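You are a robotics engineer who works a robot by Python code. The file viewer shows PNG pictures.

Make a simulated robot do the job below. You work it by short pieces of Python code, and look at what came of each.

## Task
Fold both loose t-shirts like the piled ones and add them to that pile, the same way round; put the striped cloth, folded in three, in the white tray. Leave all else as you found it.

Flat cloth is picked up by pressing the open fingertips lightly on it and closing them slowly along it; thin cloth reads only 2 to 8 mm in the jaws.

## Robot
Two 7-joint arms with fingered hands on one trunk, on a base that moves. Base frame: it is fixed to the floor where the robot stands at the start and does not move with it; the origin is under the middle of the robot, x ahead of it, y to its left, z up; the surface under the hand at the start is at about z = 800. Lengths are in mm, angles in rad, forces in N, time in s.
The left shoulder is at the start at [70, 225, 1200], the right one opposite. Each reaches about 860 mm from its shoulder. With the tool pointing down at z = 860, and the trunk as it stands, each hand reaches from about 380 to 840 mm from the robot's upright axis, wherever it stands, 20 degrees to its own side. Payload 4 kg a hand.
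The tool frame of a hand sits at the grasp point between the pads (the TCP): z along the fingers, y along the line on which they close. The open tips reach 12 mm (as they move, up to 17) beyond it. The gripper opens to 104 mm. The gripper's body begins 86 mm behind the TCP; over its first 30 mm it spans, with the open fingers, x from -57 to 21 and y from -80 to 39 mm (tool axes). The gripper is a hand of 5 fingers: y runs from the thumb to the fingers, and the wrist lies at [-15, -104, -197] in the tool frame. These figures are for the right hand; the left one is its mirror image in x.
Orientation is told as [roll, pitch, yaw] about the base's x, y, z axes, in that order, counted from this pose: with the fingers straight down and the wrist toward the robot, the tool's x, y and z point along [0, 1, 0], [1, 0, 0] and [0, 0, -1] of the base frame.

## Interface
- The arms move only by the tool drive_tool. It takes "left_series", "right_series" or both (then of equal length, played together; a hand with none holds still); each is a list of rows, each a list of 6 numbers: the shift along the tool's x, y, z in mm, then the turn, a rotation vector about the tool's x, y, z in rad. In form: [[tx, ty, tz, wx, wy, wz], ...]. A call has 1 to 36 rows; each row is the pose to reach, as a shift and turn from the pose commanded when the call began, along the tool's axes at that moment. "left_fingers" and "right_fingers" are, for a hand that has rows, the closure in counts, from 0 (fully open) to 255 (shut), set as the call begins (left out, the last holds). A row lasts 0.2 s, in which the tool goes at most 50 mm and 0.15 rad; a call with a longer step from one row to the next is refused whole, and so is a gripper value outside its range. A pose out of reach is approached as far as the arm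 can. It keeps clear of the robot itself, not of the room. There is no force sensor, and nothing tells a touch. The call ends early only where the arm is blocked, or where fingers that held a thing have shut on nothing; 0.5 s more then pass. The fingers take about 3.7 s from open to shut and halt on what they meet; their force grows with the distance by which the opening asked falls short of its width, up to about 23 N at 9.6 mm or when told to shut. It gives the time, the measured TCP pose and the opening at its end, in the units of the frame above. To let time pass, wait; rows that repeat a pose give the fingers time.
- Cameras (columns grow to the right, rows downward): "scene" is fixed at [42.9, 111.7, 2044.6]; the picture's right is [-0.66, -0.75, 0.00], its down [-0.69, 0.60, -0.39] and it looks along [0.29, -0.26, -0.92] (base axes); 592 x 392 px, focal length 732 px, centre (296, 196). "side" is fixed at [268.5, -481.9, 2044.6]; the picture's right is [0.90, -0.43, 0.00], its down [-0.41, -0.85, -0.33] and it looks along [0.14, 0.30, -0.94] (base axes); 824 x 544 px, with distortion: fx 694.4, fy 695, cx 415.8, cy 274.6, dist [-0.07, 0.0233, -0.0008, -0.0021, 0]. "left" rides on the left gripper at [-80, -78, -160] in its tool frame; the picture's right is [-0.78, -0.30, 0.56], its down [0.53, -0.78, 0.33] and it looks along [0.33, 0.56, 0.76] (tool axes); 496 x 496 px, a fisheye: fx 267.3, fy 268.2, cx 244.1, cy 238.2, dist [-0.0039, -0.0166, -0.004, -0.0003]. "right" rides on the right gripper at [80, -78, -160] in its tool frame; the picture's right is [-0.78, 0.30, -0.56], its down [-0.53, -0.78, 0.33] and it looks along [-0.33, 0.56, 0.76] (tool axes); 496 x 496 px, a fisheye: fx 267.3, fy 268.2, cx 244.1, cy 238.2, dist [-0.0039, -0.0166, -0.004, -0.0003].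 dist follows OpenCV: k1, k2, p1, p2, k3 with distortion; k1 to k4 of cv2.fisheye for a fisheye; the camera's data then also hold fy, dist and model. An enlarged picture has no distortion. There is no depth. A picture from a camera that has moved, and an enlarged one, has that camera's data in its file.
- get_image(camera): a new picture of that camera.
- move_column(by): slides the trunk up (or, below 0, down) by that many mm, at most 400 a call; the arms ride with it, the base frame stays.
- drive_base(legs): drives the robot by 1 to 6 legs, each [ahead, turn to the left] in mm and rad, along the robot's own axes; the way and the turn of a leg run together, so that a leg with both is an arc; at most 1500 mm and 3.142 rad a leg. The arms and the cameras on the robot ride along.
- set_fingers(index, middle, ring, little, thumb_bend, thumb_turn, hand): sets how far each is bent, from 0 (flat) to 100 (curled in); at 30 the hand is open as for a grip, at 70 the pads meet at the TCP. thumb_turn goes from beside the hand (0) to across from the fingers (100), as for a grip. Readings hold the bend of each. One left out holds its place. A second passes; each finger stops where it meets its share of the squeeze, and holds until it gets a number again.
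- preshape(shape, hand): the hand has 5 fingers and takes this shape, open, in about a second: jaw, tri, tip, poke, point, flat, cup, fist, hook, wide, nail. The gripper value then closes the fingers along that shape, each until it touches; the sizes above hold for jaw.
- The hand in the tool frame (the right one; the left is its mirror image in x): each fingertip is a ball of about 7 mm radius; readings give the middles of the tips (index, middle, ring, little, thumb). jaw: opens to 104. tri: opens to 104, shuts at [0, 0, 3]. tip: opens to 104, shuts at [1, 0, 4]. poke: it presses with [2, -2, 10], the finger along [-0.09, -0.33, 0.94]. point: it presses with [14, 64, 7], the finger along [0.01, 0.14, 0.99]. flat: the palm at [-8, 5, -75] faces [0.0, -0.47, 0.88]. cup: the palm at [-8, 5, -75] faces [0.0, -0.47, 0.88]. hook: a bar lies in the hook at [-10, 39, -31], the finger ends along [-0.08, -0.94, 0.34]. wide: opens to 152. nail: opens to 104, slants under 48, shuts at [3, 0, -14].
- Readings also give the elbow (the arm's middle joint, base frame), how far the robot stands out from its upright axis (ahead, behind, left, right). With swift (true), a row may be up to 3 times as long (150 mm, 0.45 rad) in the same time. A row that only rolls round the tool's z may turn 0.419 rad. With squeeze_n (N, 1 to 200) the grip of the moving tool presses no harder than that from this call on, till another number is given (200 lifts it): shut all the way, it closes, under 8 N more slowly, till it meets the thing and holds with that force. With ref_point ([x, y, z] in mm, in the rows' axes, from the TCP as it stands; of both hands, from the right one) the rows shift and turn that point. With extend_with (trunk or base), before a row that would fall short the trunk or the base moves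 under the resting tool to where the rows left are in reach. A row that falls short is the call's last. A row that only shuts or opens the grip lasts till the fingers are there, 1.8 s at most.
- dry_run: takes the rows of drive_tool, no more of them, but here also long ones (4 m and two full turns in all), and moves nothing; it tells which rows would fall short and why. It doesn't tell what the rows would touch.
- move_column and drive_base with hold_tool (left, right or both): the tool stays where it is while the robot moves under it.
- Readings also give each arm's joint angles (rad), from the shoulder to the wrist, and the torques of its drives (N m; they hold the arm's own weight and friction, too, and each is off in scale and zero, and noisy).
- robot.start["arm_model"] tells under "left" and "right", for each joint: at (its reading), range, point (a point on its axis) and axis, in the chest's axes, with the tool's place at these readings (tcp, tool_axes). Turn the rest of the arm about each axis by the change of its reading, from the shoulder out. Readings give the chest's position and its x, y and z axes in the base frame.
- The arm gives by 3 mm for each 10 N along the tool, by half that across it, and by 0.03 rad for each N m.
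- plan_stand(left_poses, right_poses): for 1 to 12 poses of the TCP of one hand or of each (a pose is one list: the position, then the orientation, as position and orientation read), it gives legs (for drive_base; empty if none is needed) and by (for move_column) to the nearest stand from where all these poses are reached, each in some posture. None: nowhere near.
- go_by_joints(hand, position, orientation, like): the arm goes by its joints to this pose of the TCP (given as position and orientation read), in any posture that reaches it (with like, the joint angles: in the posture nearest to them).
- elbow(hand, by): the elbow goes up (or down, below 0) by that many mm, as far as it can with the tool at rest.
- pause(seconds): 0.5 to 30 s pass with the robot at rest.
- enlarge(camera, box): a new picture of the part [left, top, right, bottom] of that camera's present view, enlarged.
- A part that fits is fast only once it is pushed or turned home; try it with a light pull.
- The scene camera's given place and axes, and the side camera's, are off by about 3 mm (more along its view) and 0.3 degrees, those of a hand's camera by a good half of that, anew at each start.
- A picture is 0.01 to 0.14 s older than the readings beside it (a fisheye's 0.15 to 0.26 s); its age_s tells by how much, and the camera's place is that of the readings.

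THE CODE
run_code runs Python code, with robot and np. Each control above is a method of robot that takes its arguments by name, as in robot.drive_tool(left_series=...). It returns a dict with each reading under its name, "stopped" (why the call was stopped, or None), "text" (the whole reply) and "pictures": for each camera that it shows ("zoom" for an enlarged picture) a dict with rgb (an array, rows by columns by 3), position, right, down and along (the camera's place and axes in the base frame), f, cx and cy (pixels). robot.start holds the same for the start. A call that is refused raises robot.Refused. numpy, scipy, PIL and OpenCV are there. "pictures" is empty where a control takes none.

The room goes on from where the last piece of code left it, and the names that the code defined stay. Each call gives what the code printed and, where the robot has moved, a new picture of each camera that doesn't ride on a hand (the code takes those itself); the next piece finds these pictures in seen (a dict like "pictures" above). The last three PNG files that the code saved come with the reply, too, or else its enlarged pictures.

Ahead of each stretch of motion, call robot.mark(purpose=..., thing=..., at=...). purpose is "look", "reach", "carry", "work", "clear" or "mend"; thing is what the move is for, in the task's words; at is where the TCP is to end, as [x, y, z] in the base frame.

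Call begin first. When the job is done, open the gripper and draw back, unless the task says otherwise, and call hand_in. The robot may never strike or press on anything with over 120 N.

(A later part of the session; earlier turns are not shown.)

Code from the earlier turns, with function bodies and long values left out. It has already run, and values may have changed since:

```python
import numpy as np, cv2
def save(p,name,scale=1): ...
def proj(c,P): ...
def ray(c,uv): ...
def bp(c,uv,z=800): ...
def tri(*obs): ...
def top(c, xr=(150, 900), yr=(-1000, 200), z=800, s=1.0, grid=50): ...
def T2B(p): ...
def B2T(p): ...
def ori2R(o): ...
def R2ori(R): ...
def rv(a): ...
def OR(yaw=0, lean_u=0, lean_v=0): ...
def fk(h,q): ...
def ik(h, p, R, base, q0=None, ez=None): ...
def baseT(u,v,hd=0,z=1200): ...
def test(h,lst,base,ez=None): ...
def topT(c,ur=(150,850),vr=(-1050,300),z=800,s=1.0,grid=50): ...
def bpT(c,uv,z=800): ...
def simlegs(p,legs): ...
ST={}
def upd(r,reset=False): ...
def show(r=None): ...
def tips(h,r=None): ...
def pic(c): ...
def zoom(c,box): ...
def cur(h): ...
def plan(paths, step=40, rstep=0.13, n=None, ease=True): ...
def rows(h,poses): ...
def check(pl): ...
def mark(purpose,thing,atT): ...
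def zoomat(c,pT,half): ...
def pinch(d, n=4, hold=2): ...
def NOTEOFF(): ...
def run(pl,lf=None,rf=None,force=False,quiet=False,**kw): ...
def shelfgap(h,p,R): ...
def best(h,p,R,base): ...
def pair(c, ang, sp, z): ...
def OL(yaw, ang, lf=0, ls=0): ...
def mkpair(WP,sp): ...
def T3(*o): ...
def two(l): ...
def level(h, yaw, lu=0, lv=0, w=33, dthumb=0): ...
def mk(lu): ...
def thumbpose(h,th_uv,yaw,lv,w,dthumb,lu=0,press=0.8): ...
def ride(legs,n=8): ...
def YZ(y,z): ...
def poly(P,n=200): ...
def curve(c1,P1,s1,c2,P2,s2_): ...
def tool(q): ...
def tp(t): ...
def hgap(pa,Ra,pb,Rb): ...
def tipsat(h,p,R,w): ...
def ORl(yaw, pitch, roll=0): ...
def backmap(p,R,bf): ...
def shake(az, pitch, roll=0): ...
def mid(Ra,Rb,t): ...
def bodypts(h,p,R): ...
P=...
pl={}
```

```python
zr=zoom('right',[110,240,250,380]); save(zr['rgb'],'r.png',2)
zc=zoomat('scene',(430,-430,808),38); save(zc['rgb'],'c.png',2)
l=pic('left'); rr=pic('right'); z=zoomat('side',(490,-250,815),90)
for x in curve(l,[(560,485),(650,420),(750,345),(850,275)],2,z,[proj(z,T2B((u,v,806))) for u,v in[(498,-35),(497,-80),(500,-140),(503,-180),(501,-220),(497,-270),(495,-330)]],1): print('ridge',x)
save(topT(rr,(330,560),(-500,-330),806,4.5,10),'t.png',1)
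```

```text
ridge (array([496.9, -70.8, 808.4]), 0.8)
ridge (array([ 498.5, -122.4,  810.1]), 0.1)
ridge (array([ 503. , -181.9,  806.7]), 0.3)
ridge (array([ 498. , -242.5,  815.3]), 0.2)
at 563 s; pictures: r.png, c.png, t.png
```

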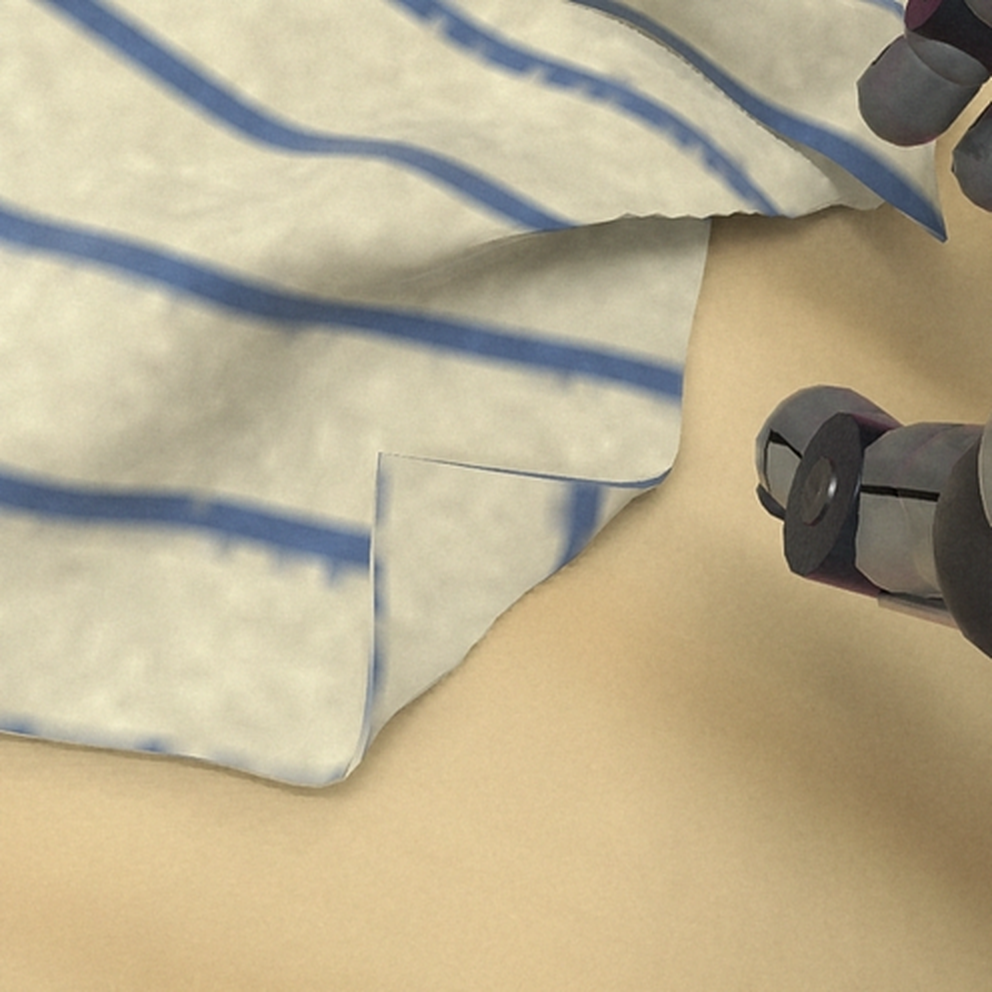

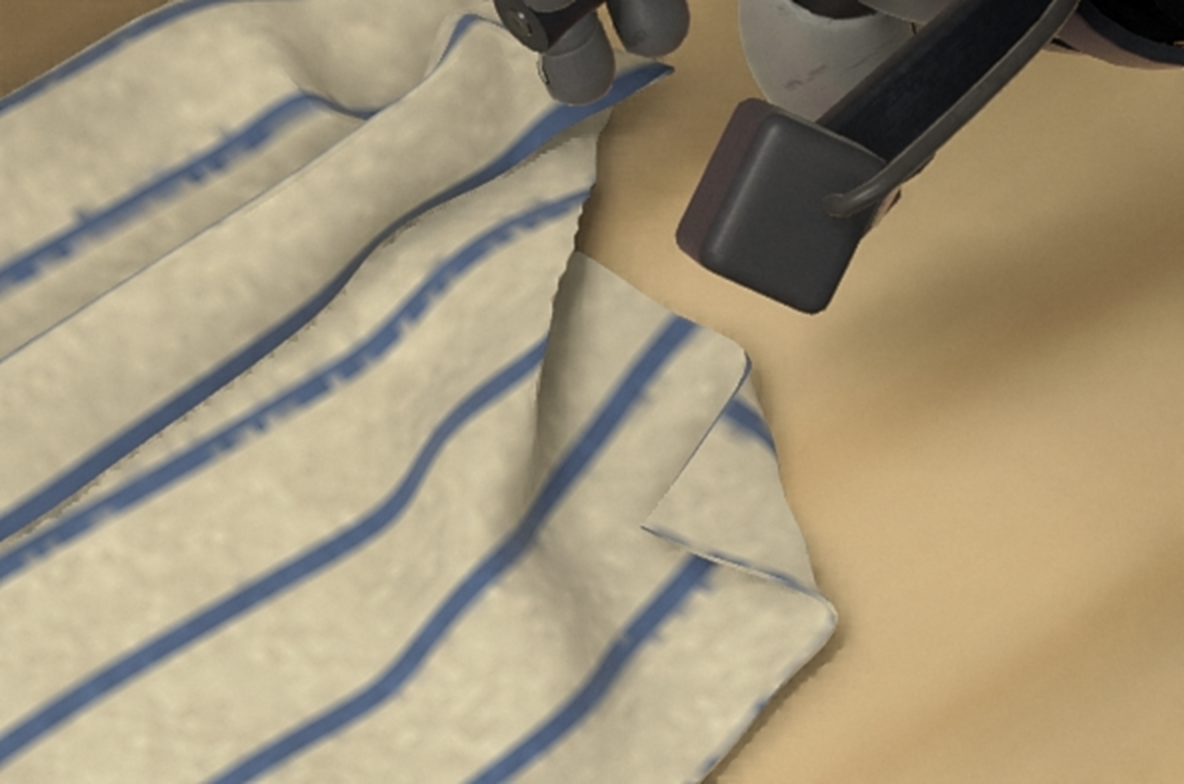

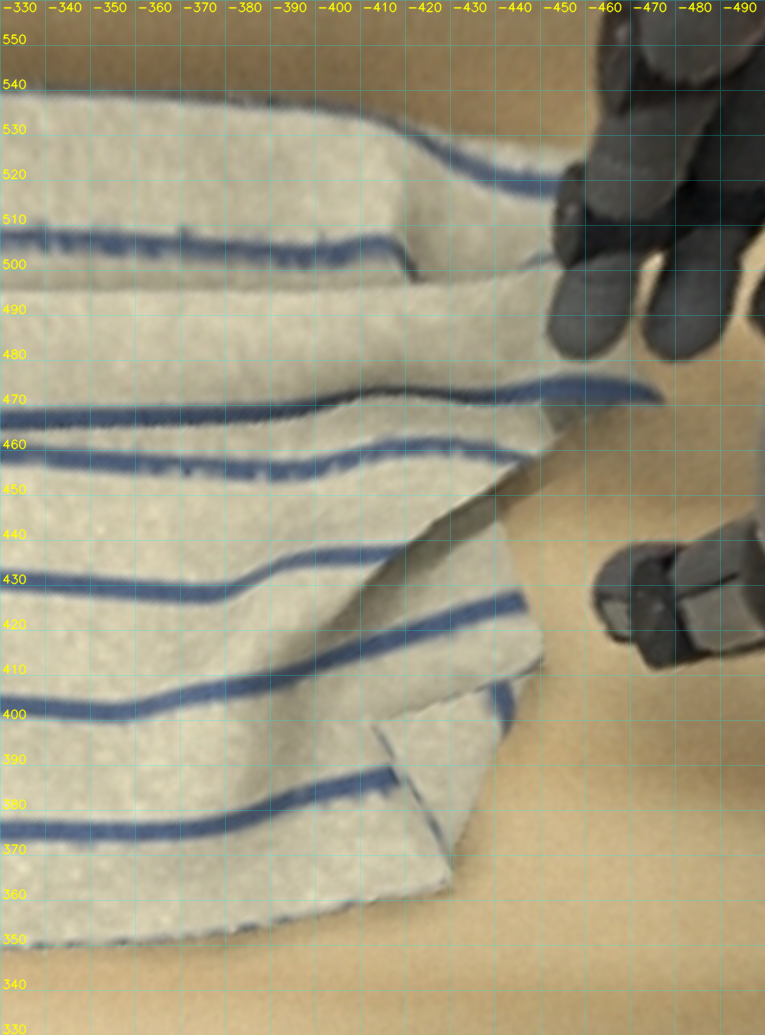

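```python
import inspect
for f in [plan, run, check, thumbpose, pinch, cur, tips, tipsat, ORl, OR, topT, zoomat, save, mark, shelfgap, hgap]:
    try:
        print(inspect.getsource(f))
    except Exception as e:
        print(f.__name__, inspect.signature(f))
print(cur('left')); print(cur('right'))
a=topT(zoomat('side',(450,-250,803),175),(300,620),(-520,20),806,2.2,20)
save(a,'a',1)
```

```text
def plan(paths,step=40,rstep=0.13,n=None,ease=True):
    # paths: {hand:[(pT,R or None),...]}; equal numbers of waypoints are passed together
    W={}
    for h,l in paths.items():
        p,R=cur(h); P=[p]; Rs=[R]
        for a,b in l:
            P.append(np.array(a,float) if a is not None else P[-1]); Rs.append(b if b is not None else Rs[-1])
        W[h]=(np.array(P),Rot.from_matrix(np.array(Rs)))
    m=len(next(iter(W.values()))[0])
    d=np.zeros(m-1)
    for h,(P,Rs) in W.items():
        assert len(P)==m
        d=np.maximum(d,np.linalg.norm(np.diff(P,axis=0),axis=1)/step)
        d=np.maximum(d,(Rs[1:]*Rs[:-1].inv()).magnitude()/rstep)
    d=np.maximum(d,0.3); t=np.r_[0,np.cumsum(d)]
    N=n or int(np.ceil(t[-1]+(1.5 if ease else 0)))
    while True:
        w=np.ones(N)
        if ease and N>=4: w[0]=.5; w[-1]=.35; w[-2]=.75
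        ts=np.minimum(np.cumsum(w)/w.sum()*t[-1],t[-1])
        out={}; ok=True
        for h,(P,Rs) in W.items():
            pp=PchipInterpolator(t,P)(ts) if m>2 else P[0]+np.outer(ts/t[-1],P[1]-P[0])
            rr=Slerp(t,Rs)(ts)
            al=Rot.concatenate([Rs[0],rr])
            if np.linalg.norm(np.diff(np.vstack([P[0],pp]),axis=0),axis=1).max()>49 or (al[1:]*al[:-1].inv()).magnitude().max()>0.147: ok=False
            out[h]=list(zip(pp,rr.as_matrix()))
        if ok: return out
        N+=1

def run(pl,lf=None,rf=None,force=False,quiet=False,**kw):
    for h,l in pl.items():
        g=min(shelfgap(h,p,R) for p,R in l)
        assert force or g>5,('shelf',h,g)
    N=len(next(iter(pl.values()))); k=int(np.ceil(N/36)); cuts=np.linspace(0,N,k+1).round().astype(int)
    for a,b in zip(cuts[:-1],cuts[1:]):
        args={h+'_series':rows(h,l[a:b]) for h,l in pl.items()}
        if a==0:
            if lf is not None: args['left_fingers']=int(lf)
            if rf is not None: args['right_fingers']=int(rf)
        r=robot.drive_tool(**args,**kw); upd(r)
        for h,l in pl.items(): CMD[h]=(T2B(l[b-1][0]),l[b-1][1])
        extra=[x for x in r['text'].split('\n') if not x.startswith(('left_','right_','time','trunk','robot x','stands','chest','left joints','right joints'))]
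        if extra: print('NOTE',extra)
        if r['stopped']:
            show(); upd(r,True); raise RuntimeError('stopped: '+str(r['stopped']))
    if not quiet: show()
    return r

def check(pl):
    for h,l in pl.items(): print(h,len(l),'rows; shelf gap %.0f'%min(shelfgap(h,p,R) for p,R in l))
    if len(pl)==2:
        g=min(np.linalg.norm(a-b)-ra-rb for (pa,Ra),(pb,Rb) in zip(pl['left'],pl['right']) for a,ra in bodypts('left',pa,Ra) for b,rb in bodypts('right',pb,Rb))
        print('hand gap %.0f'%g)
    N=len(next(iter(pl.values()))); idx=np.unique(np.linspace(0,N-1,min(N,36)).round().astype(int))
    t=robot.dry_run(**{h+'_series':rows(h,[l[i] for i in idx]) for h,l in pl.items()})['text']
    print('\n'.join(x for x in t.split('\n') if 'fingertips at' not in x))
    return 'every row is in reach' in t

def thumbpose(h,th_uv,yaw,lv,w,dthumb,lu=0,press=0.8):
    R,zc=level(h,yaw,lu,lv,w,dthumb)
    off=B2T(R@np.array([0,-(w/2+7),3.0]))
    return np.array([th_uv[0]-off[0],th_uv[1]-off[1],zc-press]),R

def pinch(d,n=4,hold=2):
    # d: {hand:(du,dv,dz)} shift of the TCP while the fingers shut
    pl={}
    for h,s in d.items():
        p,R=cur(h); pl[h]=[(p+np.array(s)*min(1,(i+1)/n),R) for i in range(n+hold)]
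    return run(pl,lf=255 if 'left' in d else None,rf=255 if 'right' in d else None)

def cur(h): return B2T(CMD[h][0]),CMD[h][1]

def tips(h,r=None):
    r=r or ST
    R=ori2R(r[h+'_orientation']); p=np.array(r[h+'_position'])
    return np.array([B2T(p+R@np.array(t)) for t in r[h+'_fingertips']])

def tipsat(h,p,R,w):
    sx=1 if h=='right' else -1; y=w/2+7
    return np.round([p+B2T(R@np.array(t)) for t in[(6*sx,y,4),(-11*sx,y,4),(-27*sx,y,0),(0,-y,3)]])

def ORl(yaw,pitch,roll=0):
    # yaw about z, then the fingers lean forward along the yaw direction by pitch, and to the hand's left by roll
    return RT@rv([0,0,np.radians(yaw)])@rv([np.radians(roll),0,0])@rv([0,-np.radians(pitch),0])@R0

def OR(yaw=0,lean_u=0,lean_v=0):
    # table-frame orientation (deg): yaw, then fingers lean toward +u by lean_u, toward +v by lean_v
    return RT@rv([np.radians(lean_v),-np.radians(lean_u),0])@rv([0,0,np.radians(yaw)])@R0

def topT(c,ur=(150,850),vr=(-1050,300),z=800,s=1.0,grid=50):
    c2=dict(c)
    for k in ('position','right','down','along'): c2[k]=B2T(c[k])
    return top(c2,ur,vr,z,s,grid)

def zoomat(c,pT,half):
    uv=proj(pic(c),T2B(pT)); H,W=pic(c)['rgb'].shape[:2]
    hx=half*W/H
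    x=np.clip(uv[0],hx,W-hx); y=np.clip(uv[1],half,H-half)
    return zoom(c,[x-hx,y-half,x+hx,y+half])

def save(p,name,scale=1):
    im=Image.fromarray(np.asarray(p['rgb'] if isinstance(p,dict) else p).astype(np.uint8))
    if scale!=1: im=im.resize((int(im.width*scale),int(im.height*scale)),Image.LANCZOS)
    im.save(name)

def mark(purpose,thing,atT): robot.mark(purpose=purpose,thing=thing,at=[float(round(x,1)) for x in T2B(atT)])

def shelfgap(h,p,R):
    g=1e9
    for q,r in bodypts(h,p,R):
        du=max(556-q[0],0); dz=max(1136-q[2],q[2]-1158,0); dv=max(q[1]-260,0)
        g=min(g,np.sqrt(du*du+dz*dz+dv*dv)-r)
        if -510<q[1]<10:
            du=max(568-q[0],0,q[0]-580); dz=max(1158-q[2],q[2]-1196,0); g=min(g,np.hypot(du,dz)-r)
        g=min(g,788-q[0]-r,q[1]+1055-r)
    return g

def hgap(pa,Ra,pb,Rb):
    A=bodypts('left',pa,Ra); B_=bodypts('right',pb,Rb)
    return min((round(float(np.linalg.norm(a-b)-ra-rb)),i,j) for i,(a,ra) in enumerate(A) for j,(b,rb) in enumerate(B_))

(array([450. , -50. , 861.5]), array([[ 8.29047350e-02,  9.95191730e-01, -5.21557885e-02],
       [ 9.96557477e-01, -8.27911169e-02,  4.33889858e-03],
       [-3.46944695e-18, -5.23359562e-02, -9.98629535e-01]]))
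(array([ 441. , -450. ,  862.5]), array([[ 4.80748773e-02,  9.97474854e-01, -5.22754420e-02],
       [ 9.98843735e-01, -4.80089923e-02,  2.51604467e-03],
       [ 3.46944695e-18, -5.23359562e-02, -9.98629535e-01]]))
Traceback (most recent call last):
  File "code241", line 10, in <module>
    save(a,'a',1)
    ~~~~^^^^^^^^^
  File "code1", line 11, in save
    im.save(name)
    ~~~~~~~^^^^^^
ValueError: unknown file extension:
at 563 s; pictures: 1458_zoom.png
```

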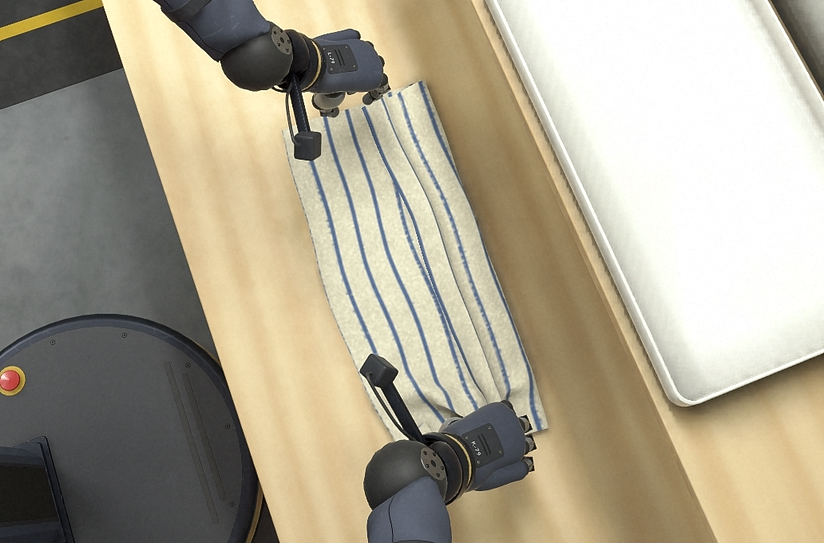

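```python
a=topT(zoomat('side',(450,-250,803),175),(300,620),(-520,20),806,2.2,20)
save(a,'a.png',1)
save(pic('right'),'b.png',2)
save(pic('left'),'c.png',2)
```

```text
at 563 s; pictures: a.png, b.png, c.png
```

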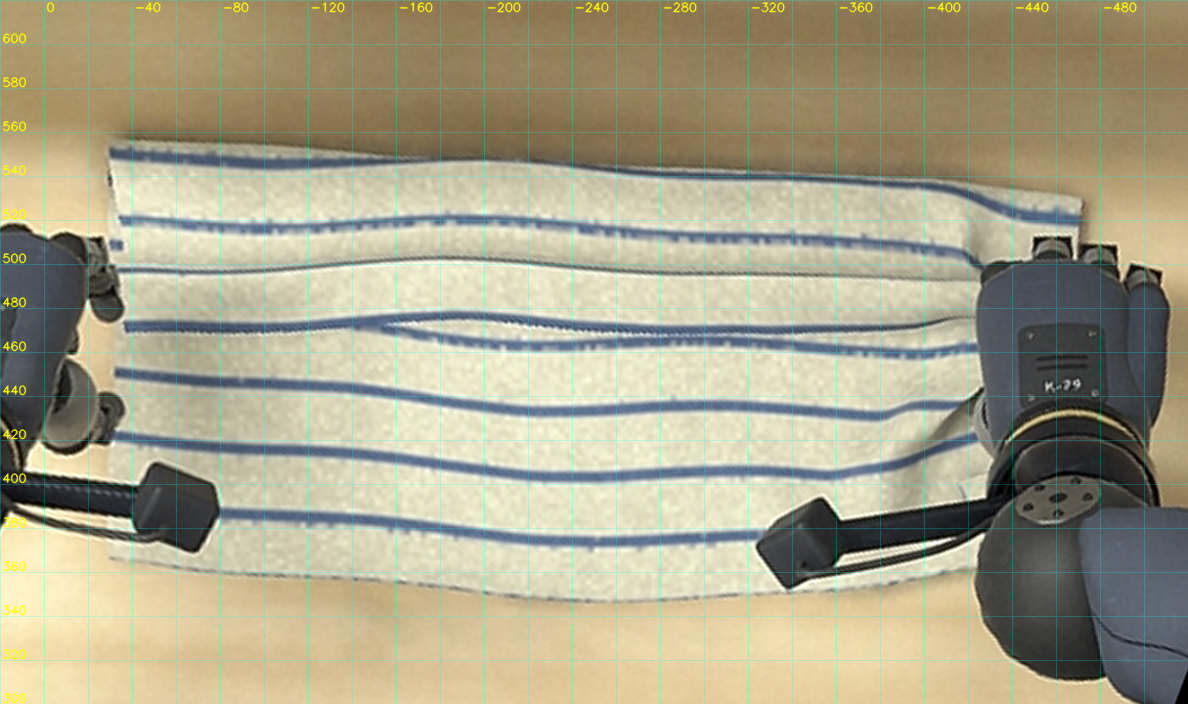

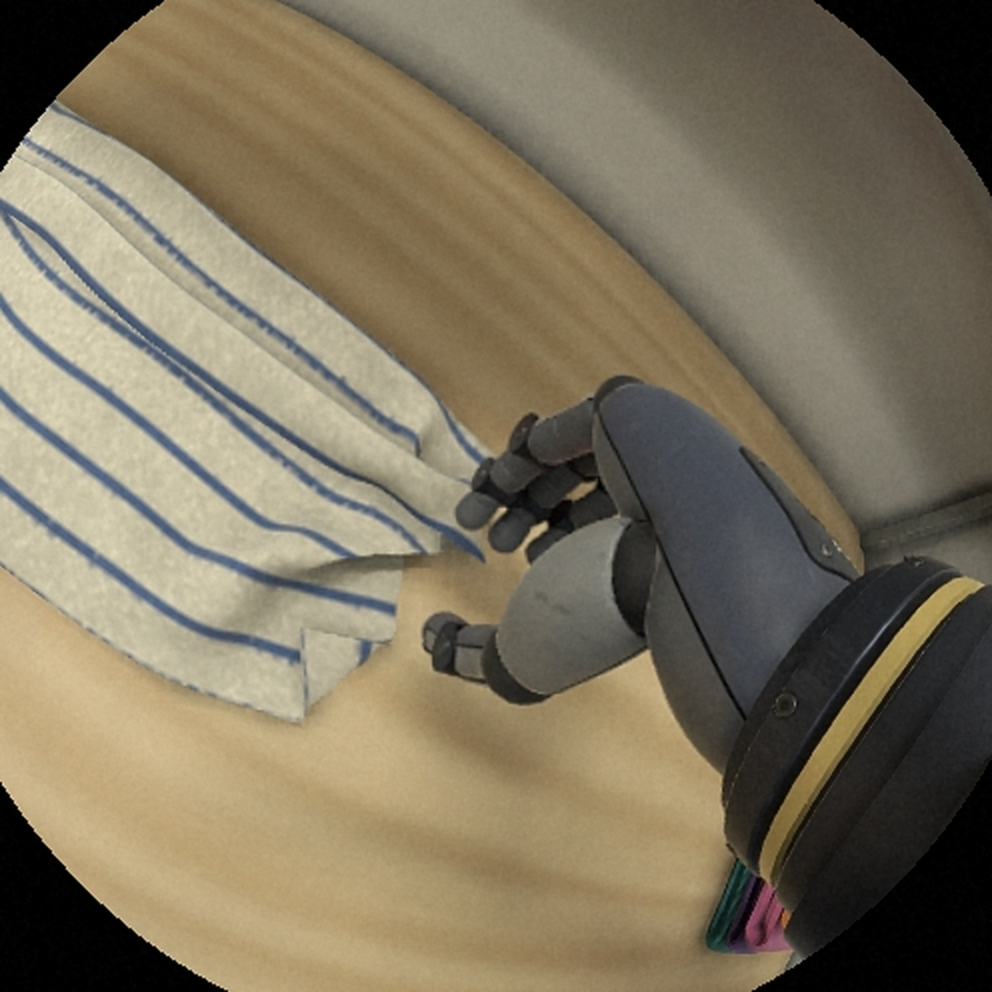

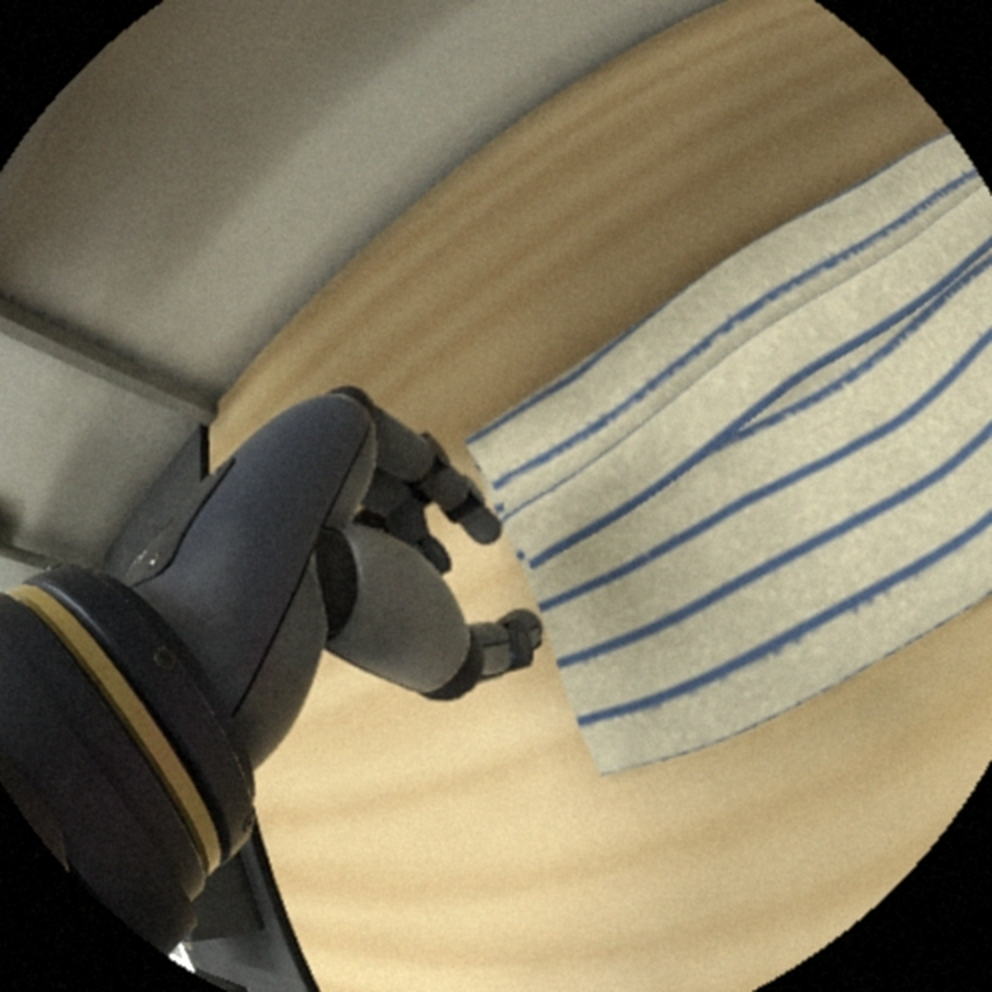

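```python
cr=pic('right'); cl=pic('left'); cs=zoomat('side',(450,-250,803),175)
zr=zoom('right',[120,190,270,370]); save(zr,'a.png',1.6)
zl=zoom('left',[220,190,370,340]); save(zl,'b.png',1.6)
zs=zoomat('side',(500,-60,806),35); save(zs,'c.png',1.2)
print(zr['rgb'].shape,zl['rgb'].shape,zs['rgb'].shape)
```

```text
(496, 496, 3) (496, 496, 3) (543, 824, 3)
at 563 s; pictures: a.png, b.png, c.png
```

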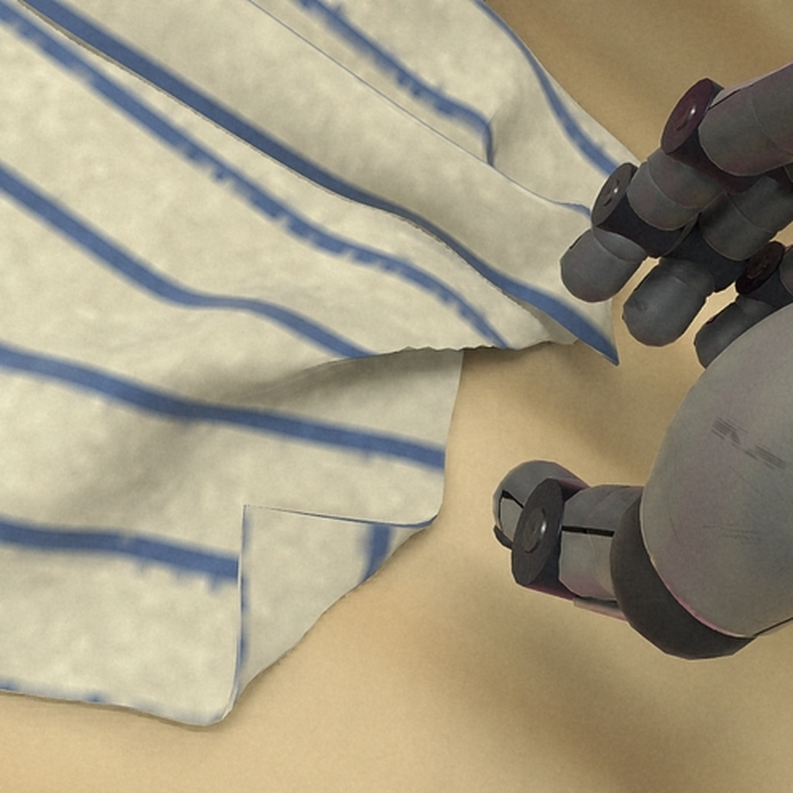

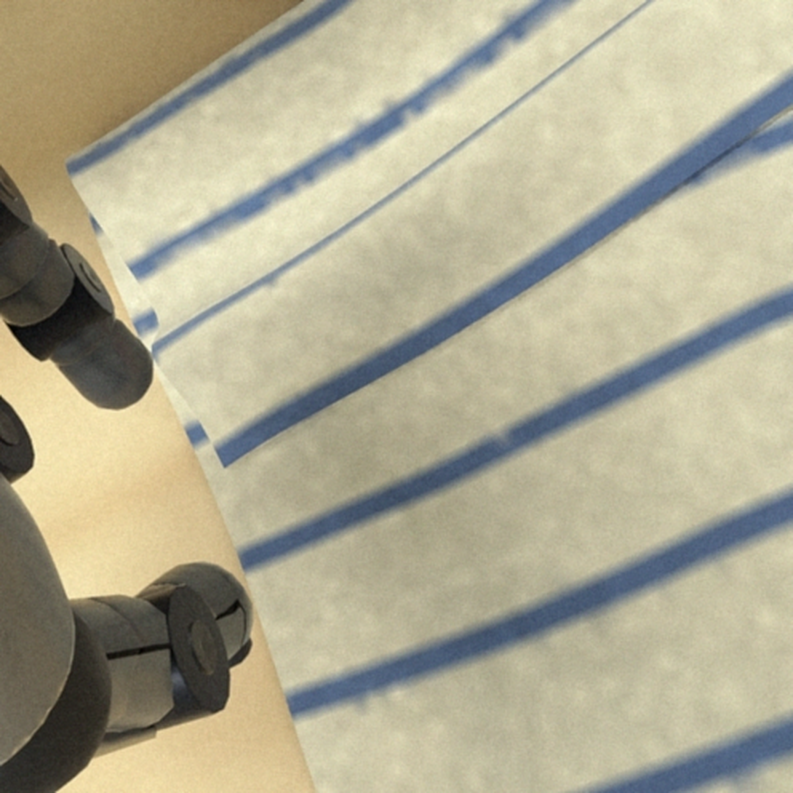

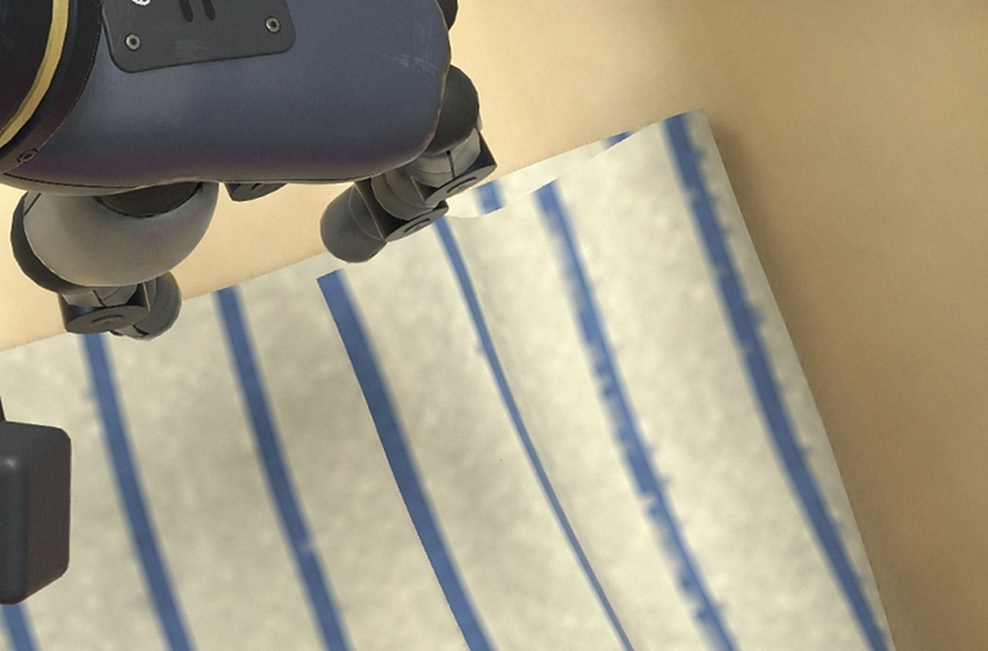

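```python
def fingerpose(h,uv,z,R,w=33):
    # TCP such that the middle fingertip is over uv and the lowest fingertip centre is at z
    t=np.array([B2T(R@np.array(a)) for a in [(6*(1 if h=='right' else -1),w/2+7,4),(-11*(1 if h=='right' else -1),w/2+7,4),(-27*(1 if h=='right' else -1),w/2+7,0)]])
    return np.array([uv[0]-t[1,0],uv[1]-t[1,1],z-t[:,2].min()]),R
RL1=ORl(-20,-6,-7); RR1=ORl(20,-6,7)
RL2=ORl(-4,-6,-4); RR2=ORl(4,-6,4)
L=[fingerpose('left',(515,-165),845,RL1),fingerpose('left',(515,-172),815,RL1),fingerpose('left',(494,-160),815,RL1),fingerpose('left',(492,-100),815,mid(RL1,RL2,.5)),fingerpose('left',(490,-22),815,RL2),fingerpose('left',(484,-8),845,RL2)]
Rr=[fingerpose('right',(510,-335),845,RR1),fingerpose('right',(509,-328),815.5,RR1),fingerpose('right',(489,-340),815.5,RR1),fingerpose('right',(487,-400),815.5,mid(RR1,RR2,.5)),fingerpose('right',(484,-480),815.5,RR2),fingerpose('right',(478,-490),848,RR2)]
for h,l in(('left',L),('right',Rr)):
    for p,R in l: print(h,np.round(p),tipsat(h,p,R,33).tolist())
pl=plan({'left':L,'right':Rr},step=22)
check(pl)
```

```text
left [ 490. -167.  853.] [[509.0, -181.0, 847.0], [515.0, -165.0, 845.0], [521.0, -150.0, 847.0], [468.0, -159.0, 852.0]]
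left [ 490. -174.  823.] [[509.0, -188.0, 817.0], [515.0, -172.0, 815.0], [521.0, -157.0, 817.0], [468.0, -166.0, 822.0]]
left [ 469. -162.  823.] [[488.0, -176.0, 817.0], [494.0, -160.0, 815.0], [500.0, -145.0, 817.0], [447.0, -154.0, 822.0]]
left [ 467. -105.  823.] [[488.0, -117.0, 817.0], [492.0, -100.0, 815.0], [496.0, -84.0, 817.0], [444.0, -100.0, 822.0]]
left [466. -31. 822.] [[489.0, -39.0, 816.0], [490.0, -22.0, 815.0], [492.0, -6.0, 818.0], [443.0, -29.0, 822.0]]
left [460. -17. 852.] [[483.0, -25.0, 846.0], [484.0, -8.0, 845.0], [486.0, 8.0, 848.0], [437.0, -15.0, 852.0]]
right [ 485. -333.  853.] [[504.0, -319.0, 847.0], [510.0, -335.0, 845.0], [516.0, -350.0, 847.0], [463.0, -341.0, 852.0]]
right [ 484. -326.  823.] [[503.0, -312.0, 818.0], [509.0, -328.0, 816.0], [515.0, -343.0, 817.0], [462.0, -334.0, 823.0]]
right [ 464. -338.  823.] [[483.0, -324.0, 818.0], [489.0, -340.0, 816.0], [495.0, -355.0, 817.0], [442.0, -346.0, 823.0]]
right [ 462. -395.  823.] [[483.0, -383.0, 817.0], [487.0, -400.0, 816.0], [491.0, -416.0, 818.0], [439.0, -400.0, 823.0]]
right [ 460. -471.  823.] [[483.0, -463.0, 817.0], [484.0, -480.0, 816.0], [486.0, -496.0, 818.0], [437.0, -473.0, 822.0]]
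right [ 454. -481.  855.] [[477.0, -473.0, 849.0], [478.0, -490.0, 848.0], [480.0, -506.0, 851.0], [431.0, -483.0, 855.0]]
left 18 rows; shelf gap 109
right 18 rows; shelf gap 113
hand gap 28
every row is in reach
at 563 s; pictures: scene, side
```

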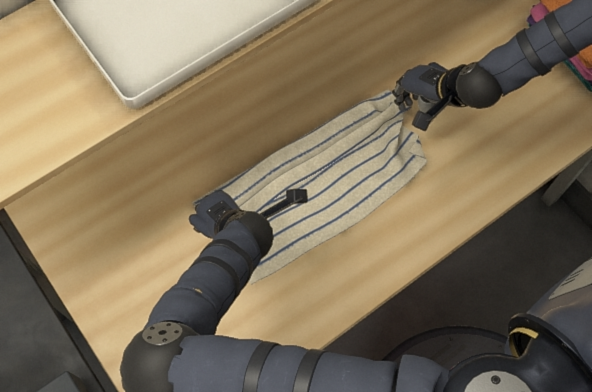

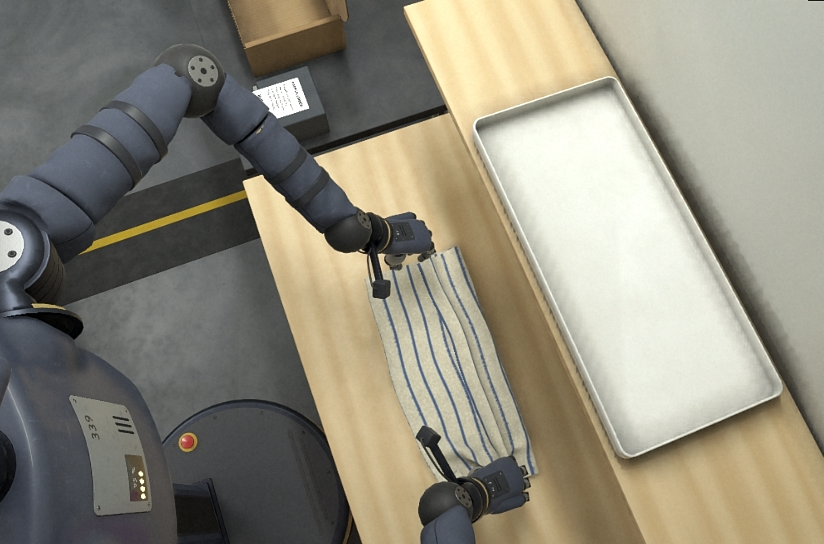

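```python
print(ST['left_fingertips'],ST['right_fingertips'])
IT=np.array(ST['left_fingertips'][0],float)
def idxpose(uv,z,R): 
    t=B2T(R@IT); return np.array([uv[0],uv[1],z])-t,R
L=[idxpose((515,-172),845,RL1),idxpose((515,-182),815,RL1),idxpose((494,-172),815,RL1),idxpose((491,-110),815,mid(RL1,RL2,.5)),idxpose((489,-26),815,RL2),idxpose((483,-14),845,RL2)]
for p,R in L: print(np.round(p),[np.round(p+B2T(R@np.array(t))).tolist() for t in ST['left_fingertips']])
pl=plan({'left':L,'right':Rr},step=22)
ok=check(pl)
```

```text
[[0.3, 21.3, 3.7], [9.5, -2.9, -48.1], [24.9, -6.2, -55.9], [36.9, -7.8, -62.1], [-0.4, -21.3, 3.4]] [[5.7, 24.6, 4.5], [-11.1, 23.5, 4.0], [-27.1, 23.7, 0.4], [-42.3, 26.1, -12.0], [-0.2, -25.0, 3.4]]
[ 496. -164.  851.] [[515.0, -172.0, 845.0], [503.0, -151.0, 898.0], [506.0, -135.0, 904.0], [510.0, -122.0, 909.0], [475.0, -158.0, 850.0]]
[ 496. -174.  821.] [[515.0, -182.0, 815.0], [503.0, -161.0, 868.0], [506.0, -145.0, 874.0], [510.0, -132.0, 879.0], [475.0, -168.0, 820.0]]
[ 475. -164.  821.] [[494.0, -172.0, 815.0], [482.0, -151.0, 868.0], [485.0, -135.0, 874.0], [489.0, -122.0, 879.0], [454.0, -158.0, 820.0]]
[ 471. -105.  821.] [[491.0, -110.0, 815.0], [476.0, -92.0, 868.0], [477.0, -76.0, 875.0], [478.0, -63.0, 880.0], [450.0, -101.0, 820.0]]
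[468. -24. 821.] [[489.0, -26.0, 815.0], [471.0, -12.0, 868.0], [470.0, 4.0, 875.0], [470.0, 17.0, 881.0], [447.0, -23.0, 820.0]]
[462. -12. 851.] [[483.0, -14.0, 845.0], [465.0, 0.0, 898.0], [464.0, 16.0, 905.0], [464.0, 29.0, 911.0], [441.0, -11.0, 850.0]]
left 18 rows; shelf gap 104
right 18 rows; shelf gap 112
hand gap 28
every row is in reach
at 563 s; pictures: scene, side
```

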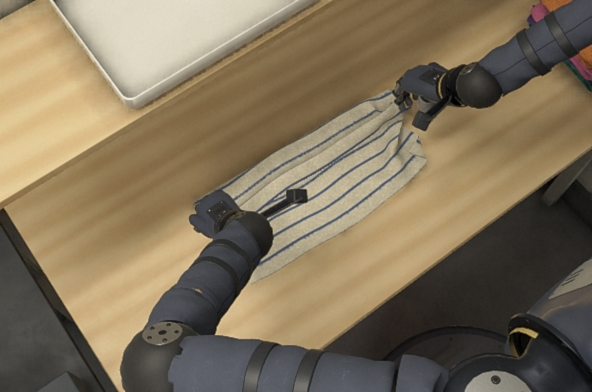

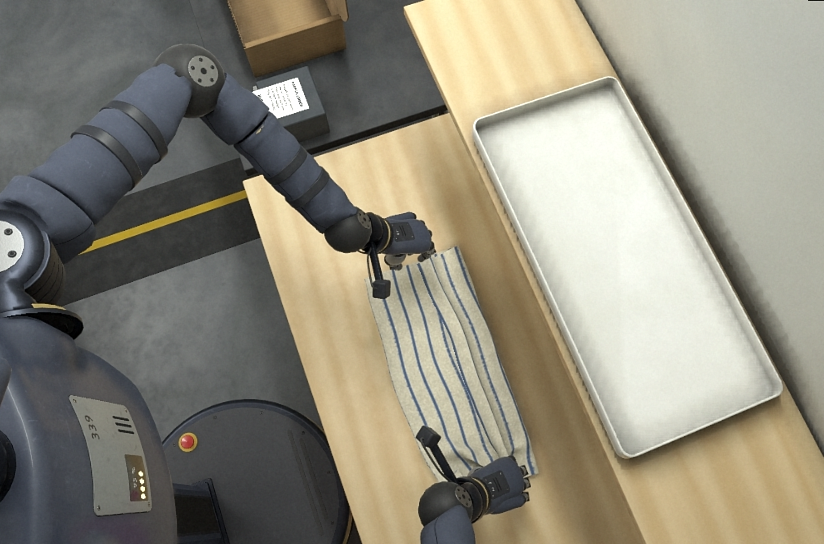

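```python
mark('work','striped cloth',Rr[-1][0])
run(plan({'left':L[:2],'right':Rr[:2]},step=35),quiet=True)
run(plan({'left':L[2:],'right':Rr[2:]},step=16))
a=topT(zoomat('side',(450,-250,803),175),(300,620),(-520,20),806,2.2,20)
save(a,'a.png',1); save(pic('right'),'b.png',2); save(pic('left'),'c.png',2)
```

```text
t 568.0 stopped None base [ -91. -298.] -0.001 chest z 1350.9
left [462.1 -11.4 851.9] dev [-0.1  1.   1. ] w 31.5 el [ 197.  164. 1265.] q [ 1.24  0.84 -2.03  1.45  0.71 -0.46  1.25]
right [ 452.2 -480.9  855.1] dev [-2.1  0.2 -0.1] w 33.5 el [ 235. -708. 1263.] q [ 1.27  0.66 -2.09  1.53  0.59 -0.63  1.51]
at 568 s; pictures: scene, side, a.png, b.png, c.png
```

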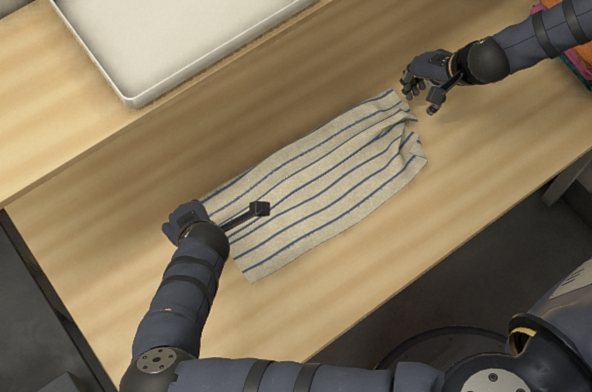

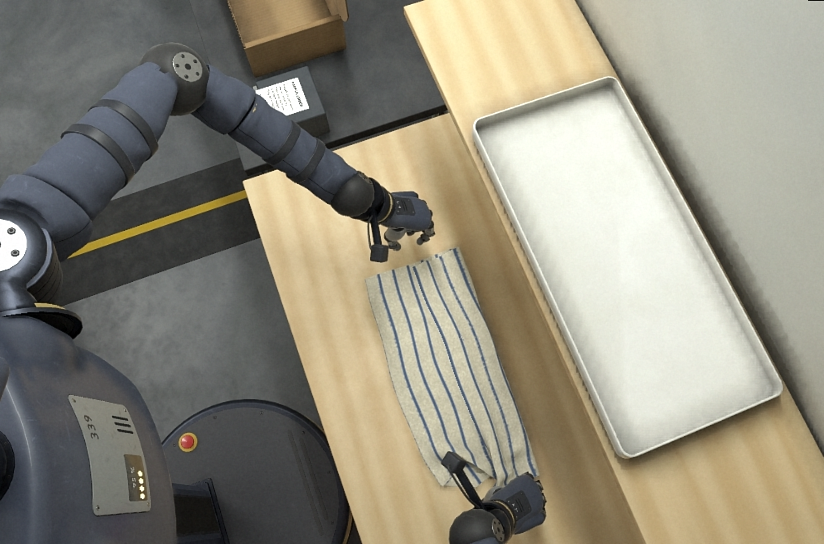

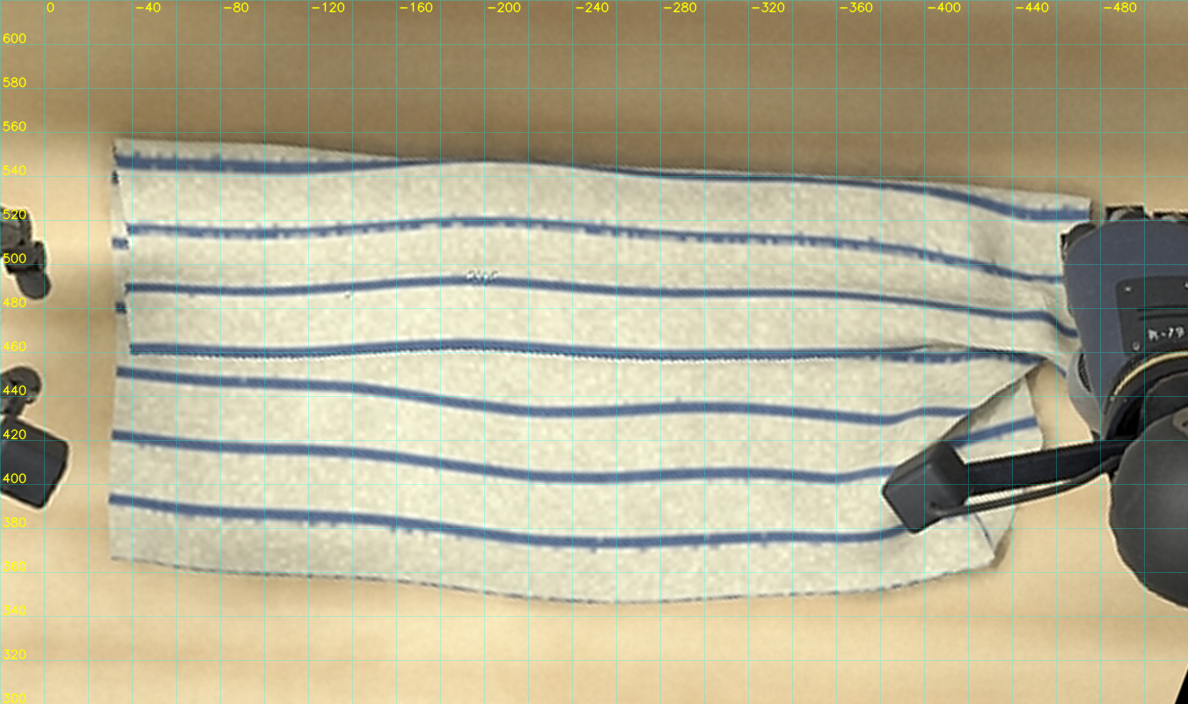

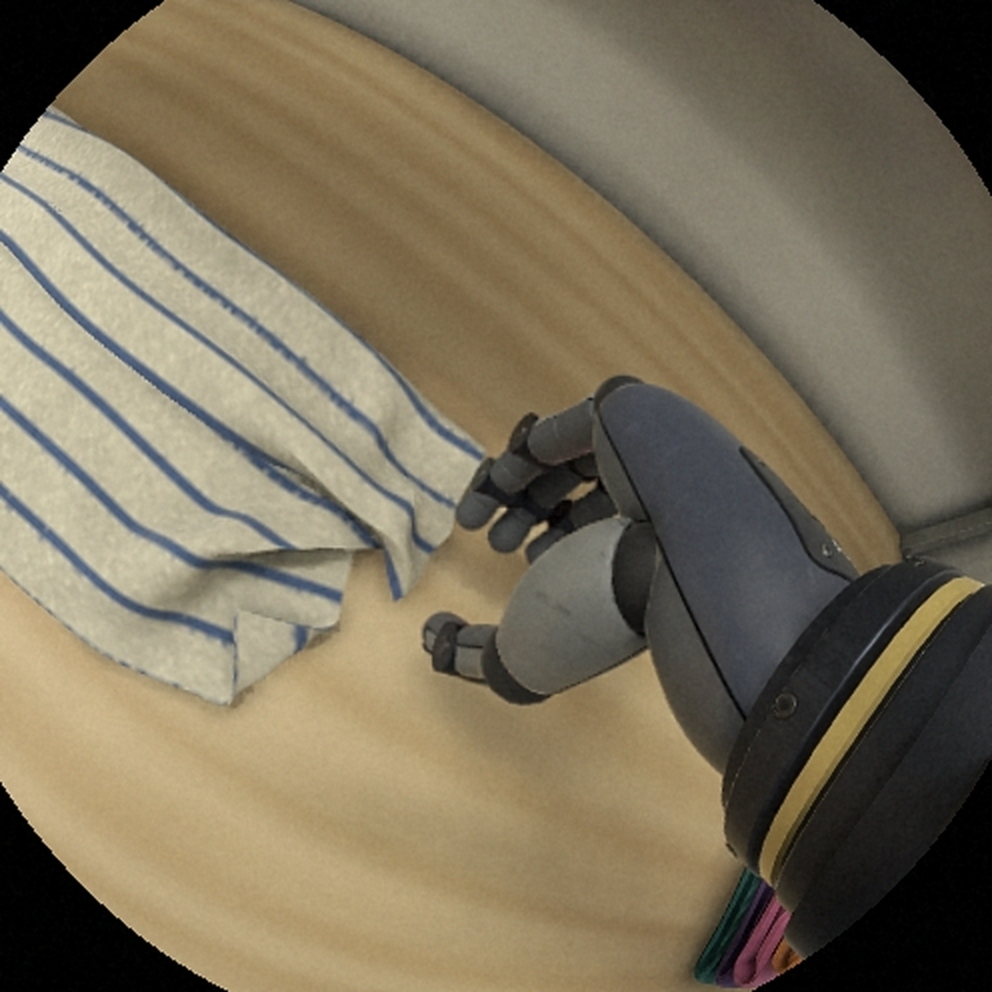

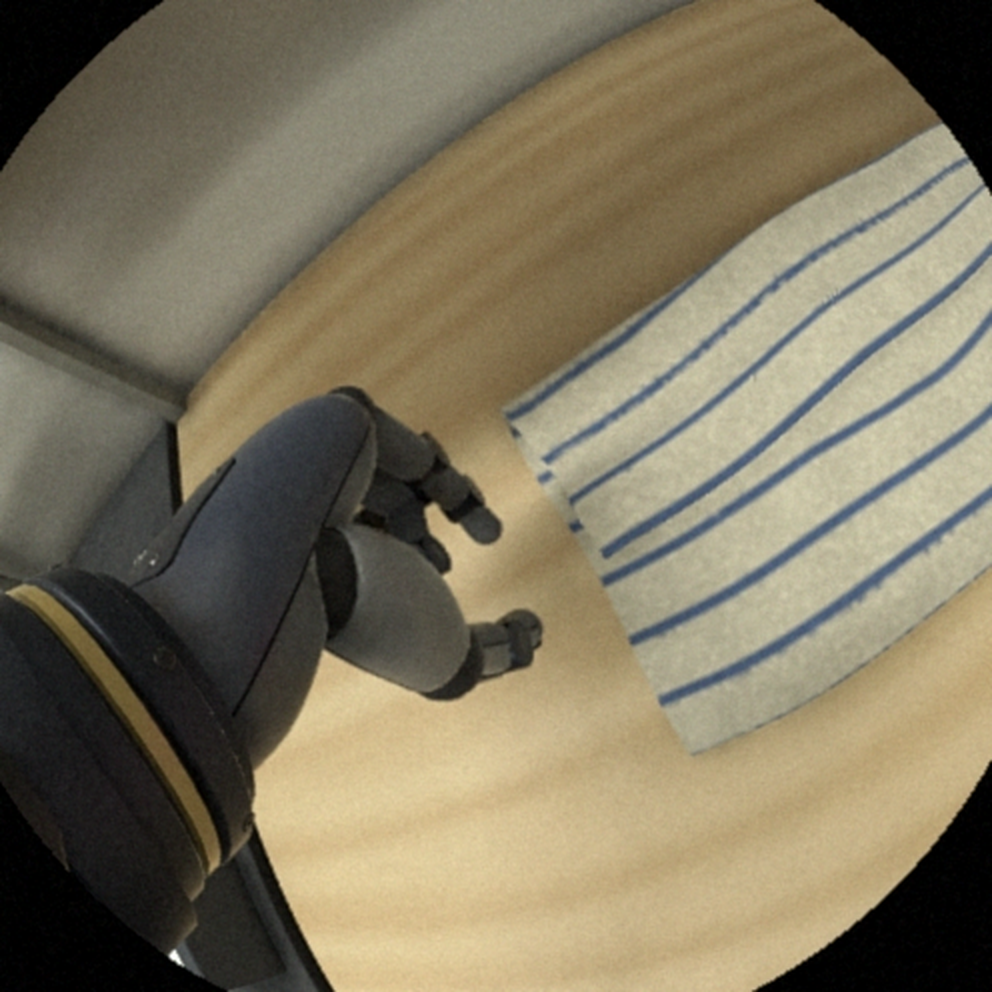

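```python
zr2=zoom('right',[80,215,230,365]); save(zr2,'a.png',1.8)
zs2=zoomat('side',(410,-440,806),38); save(zs2,'b.png',1.2)
zc2=zoomat('scene',(410,-440,806),34); save(zc2,'c.png',1.6)
```

```text
at 568 s; pictures: a.png, b.png, c.png
```

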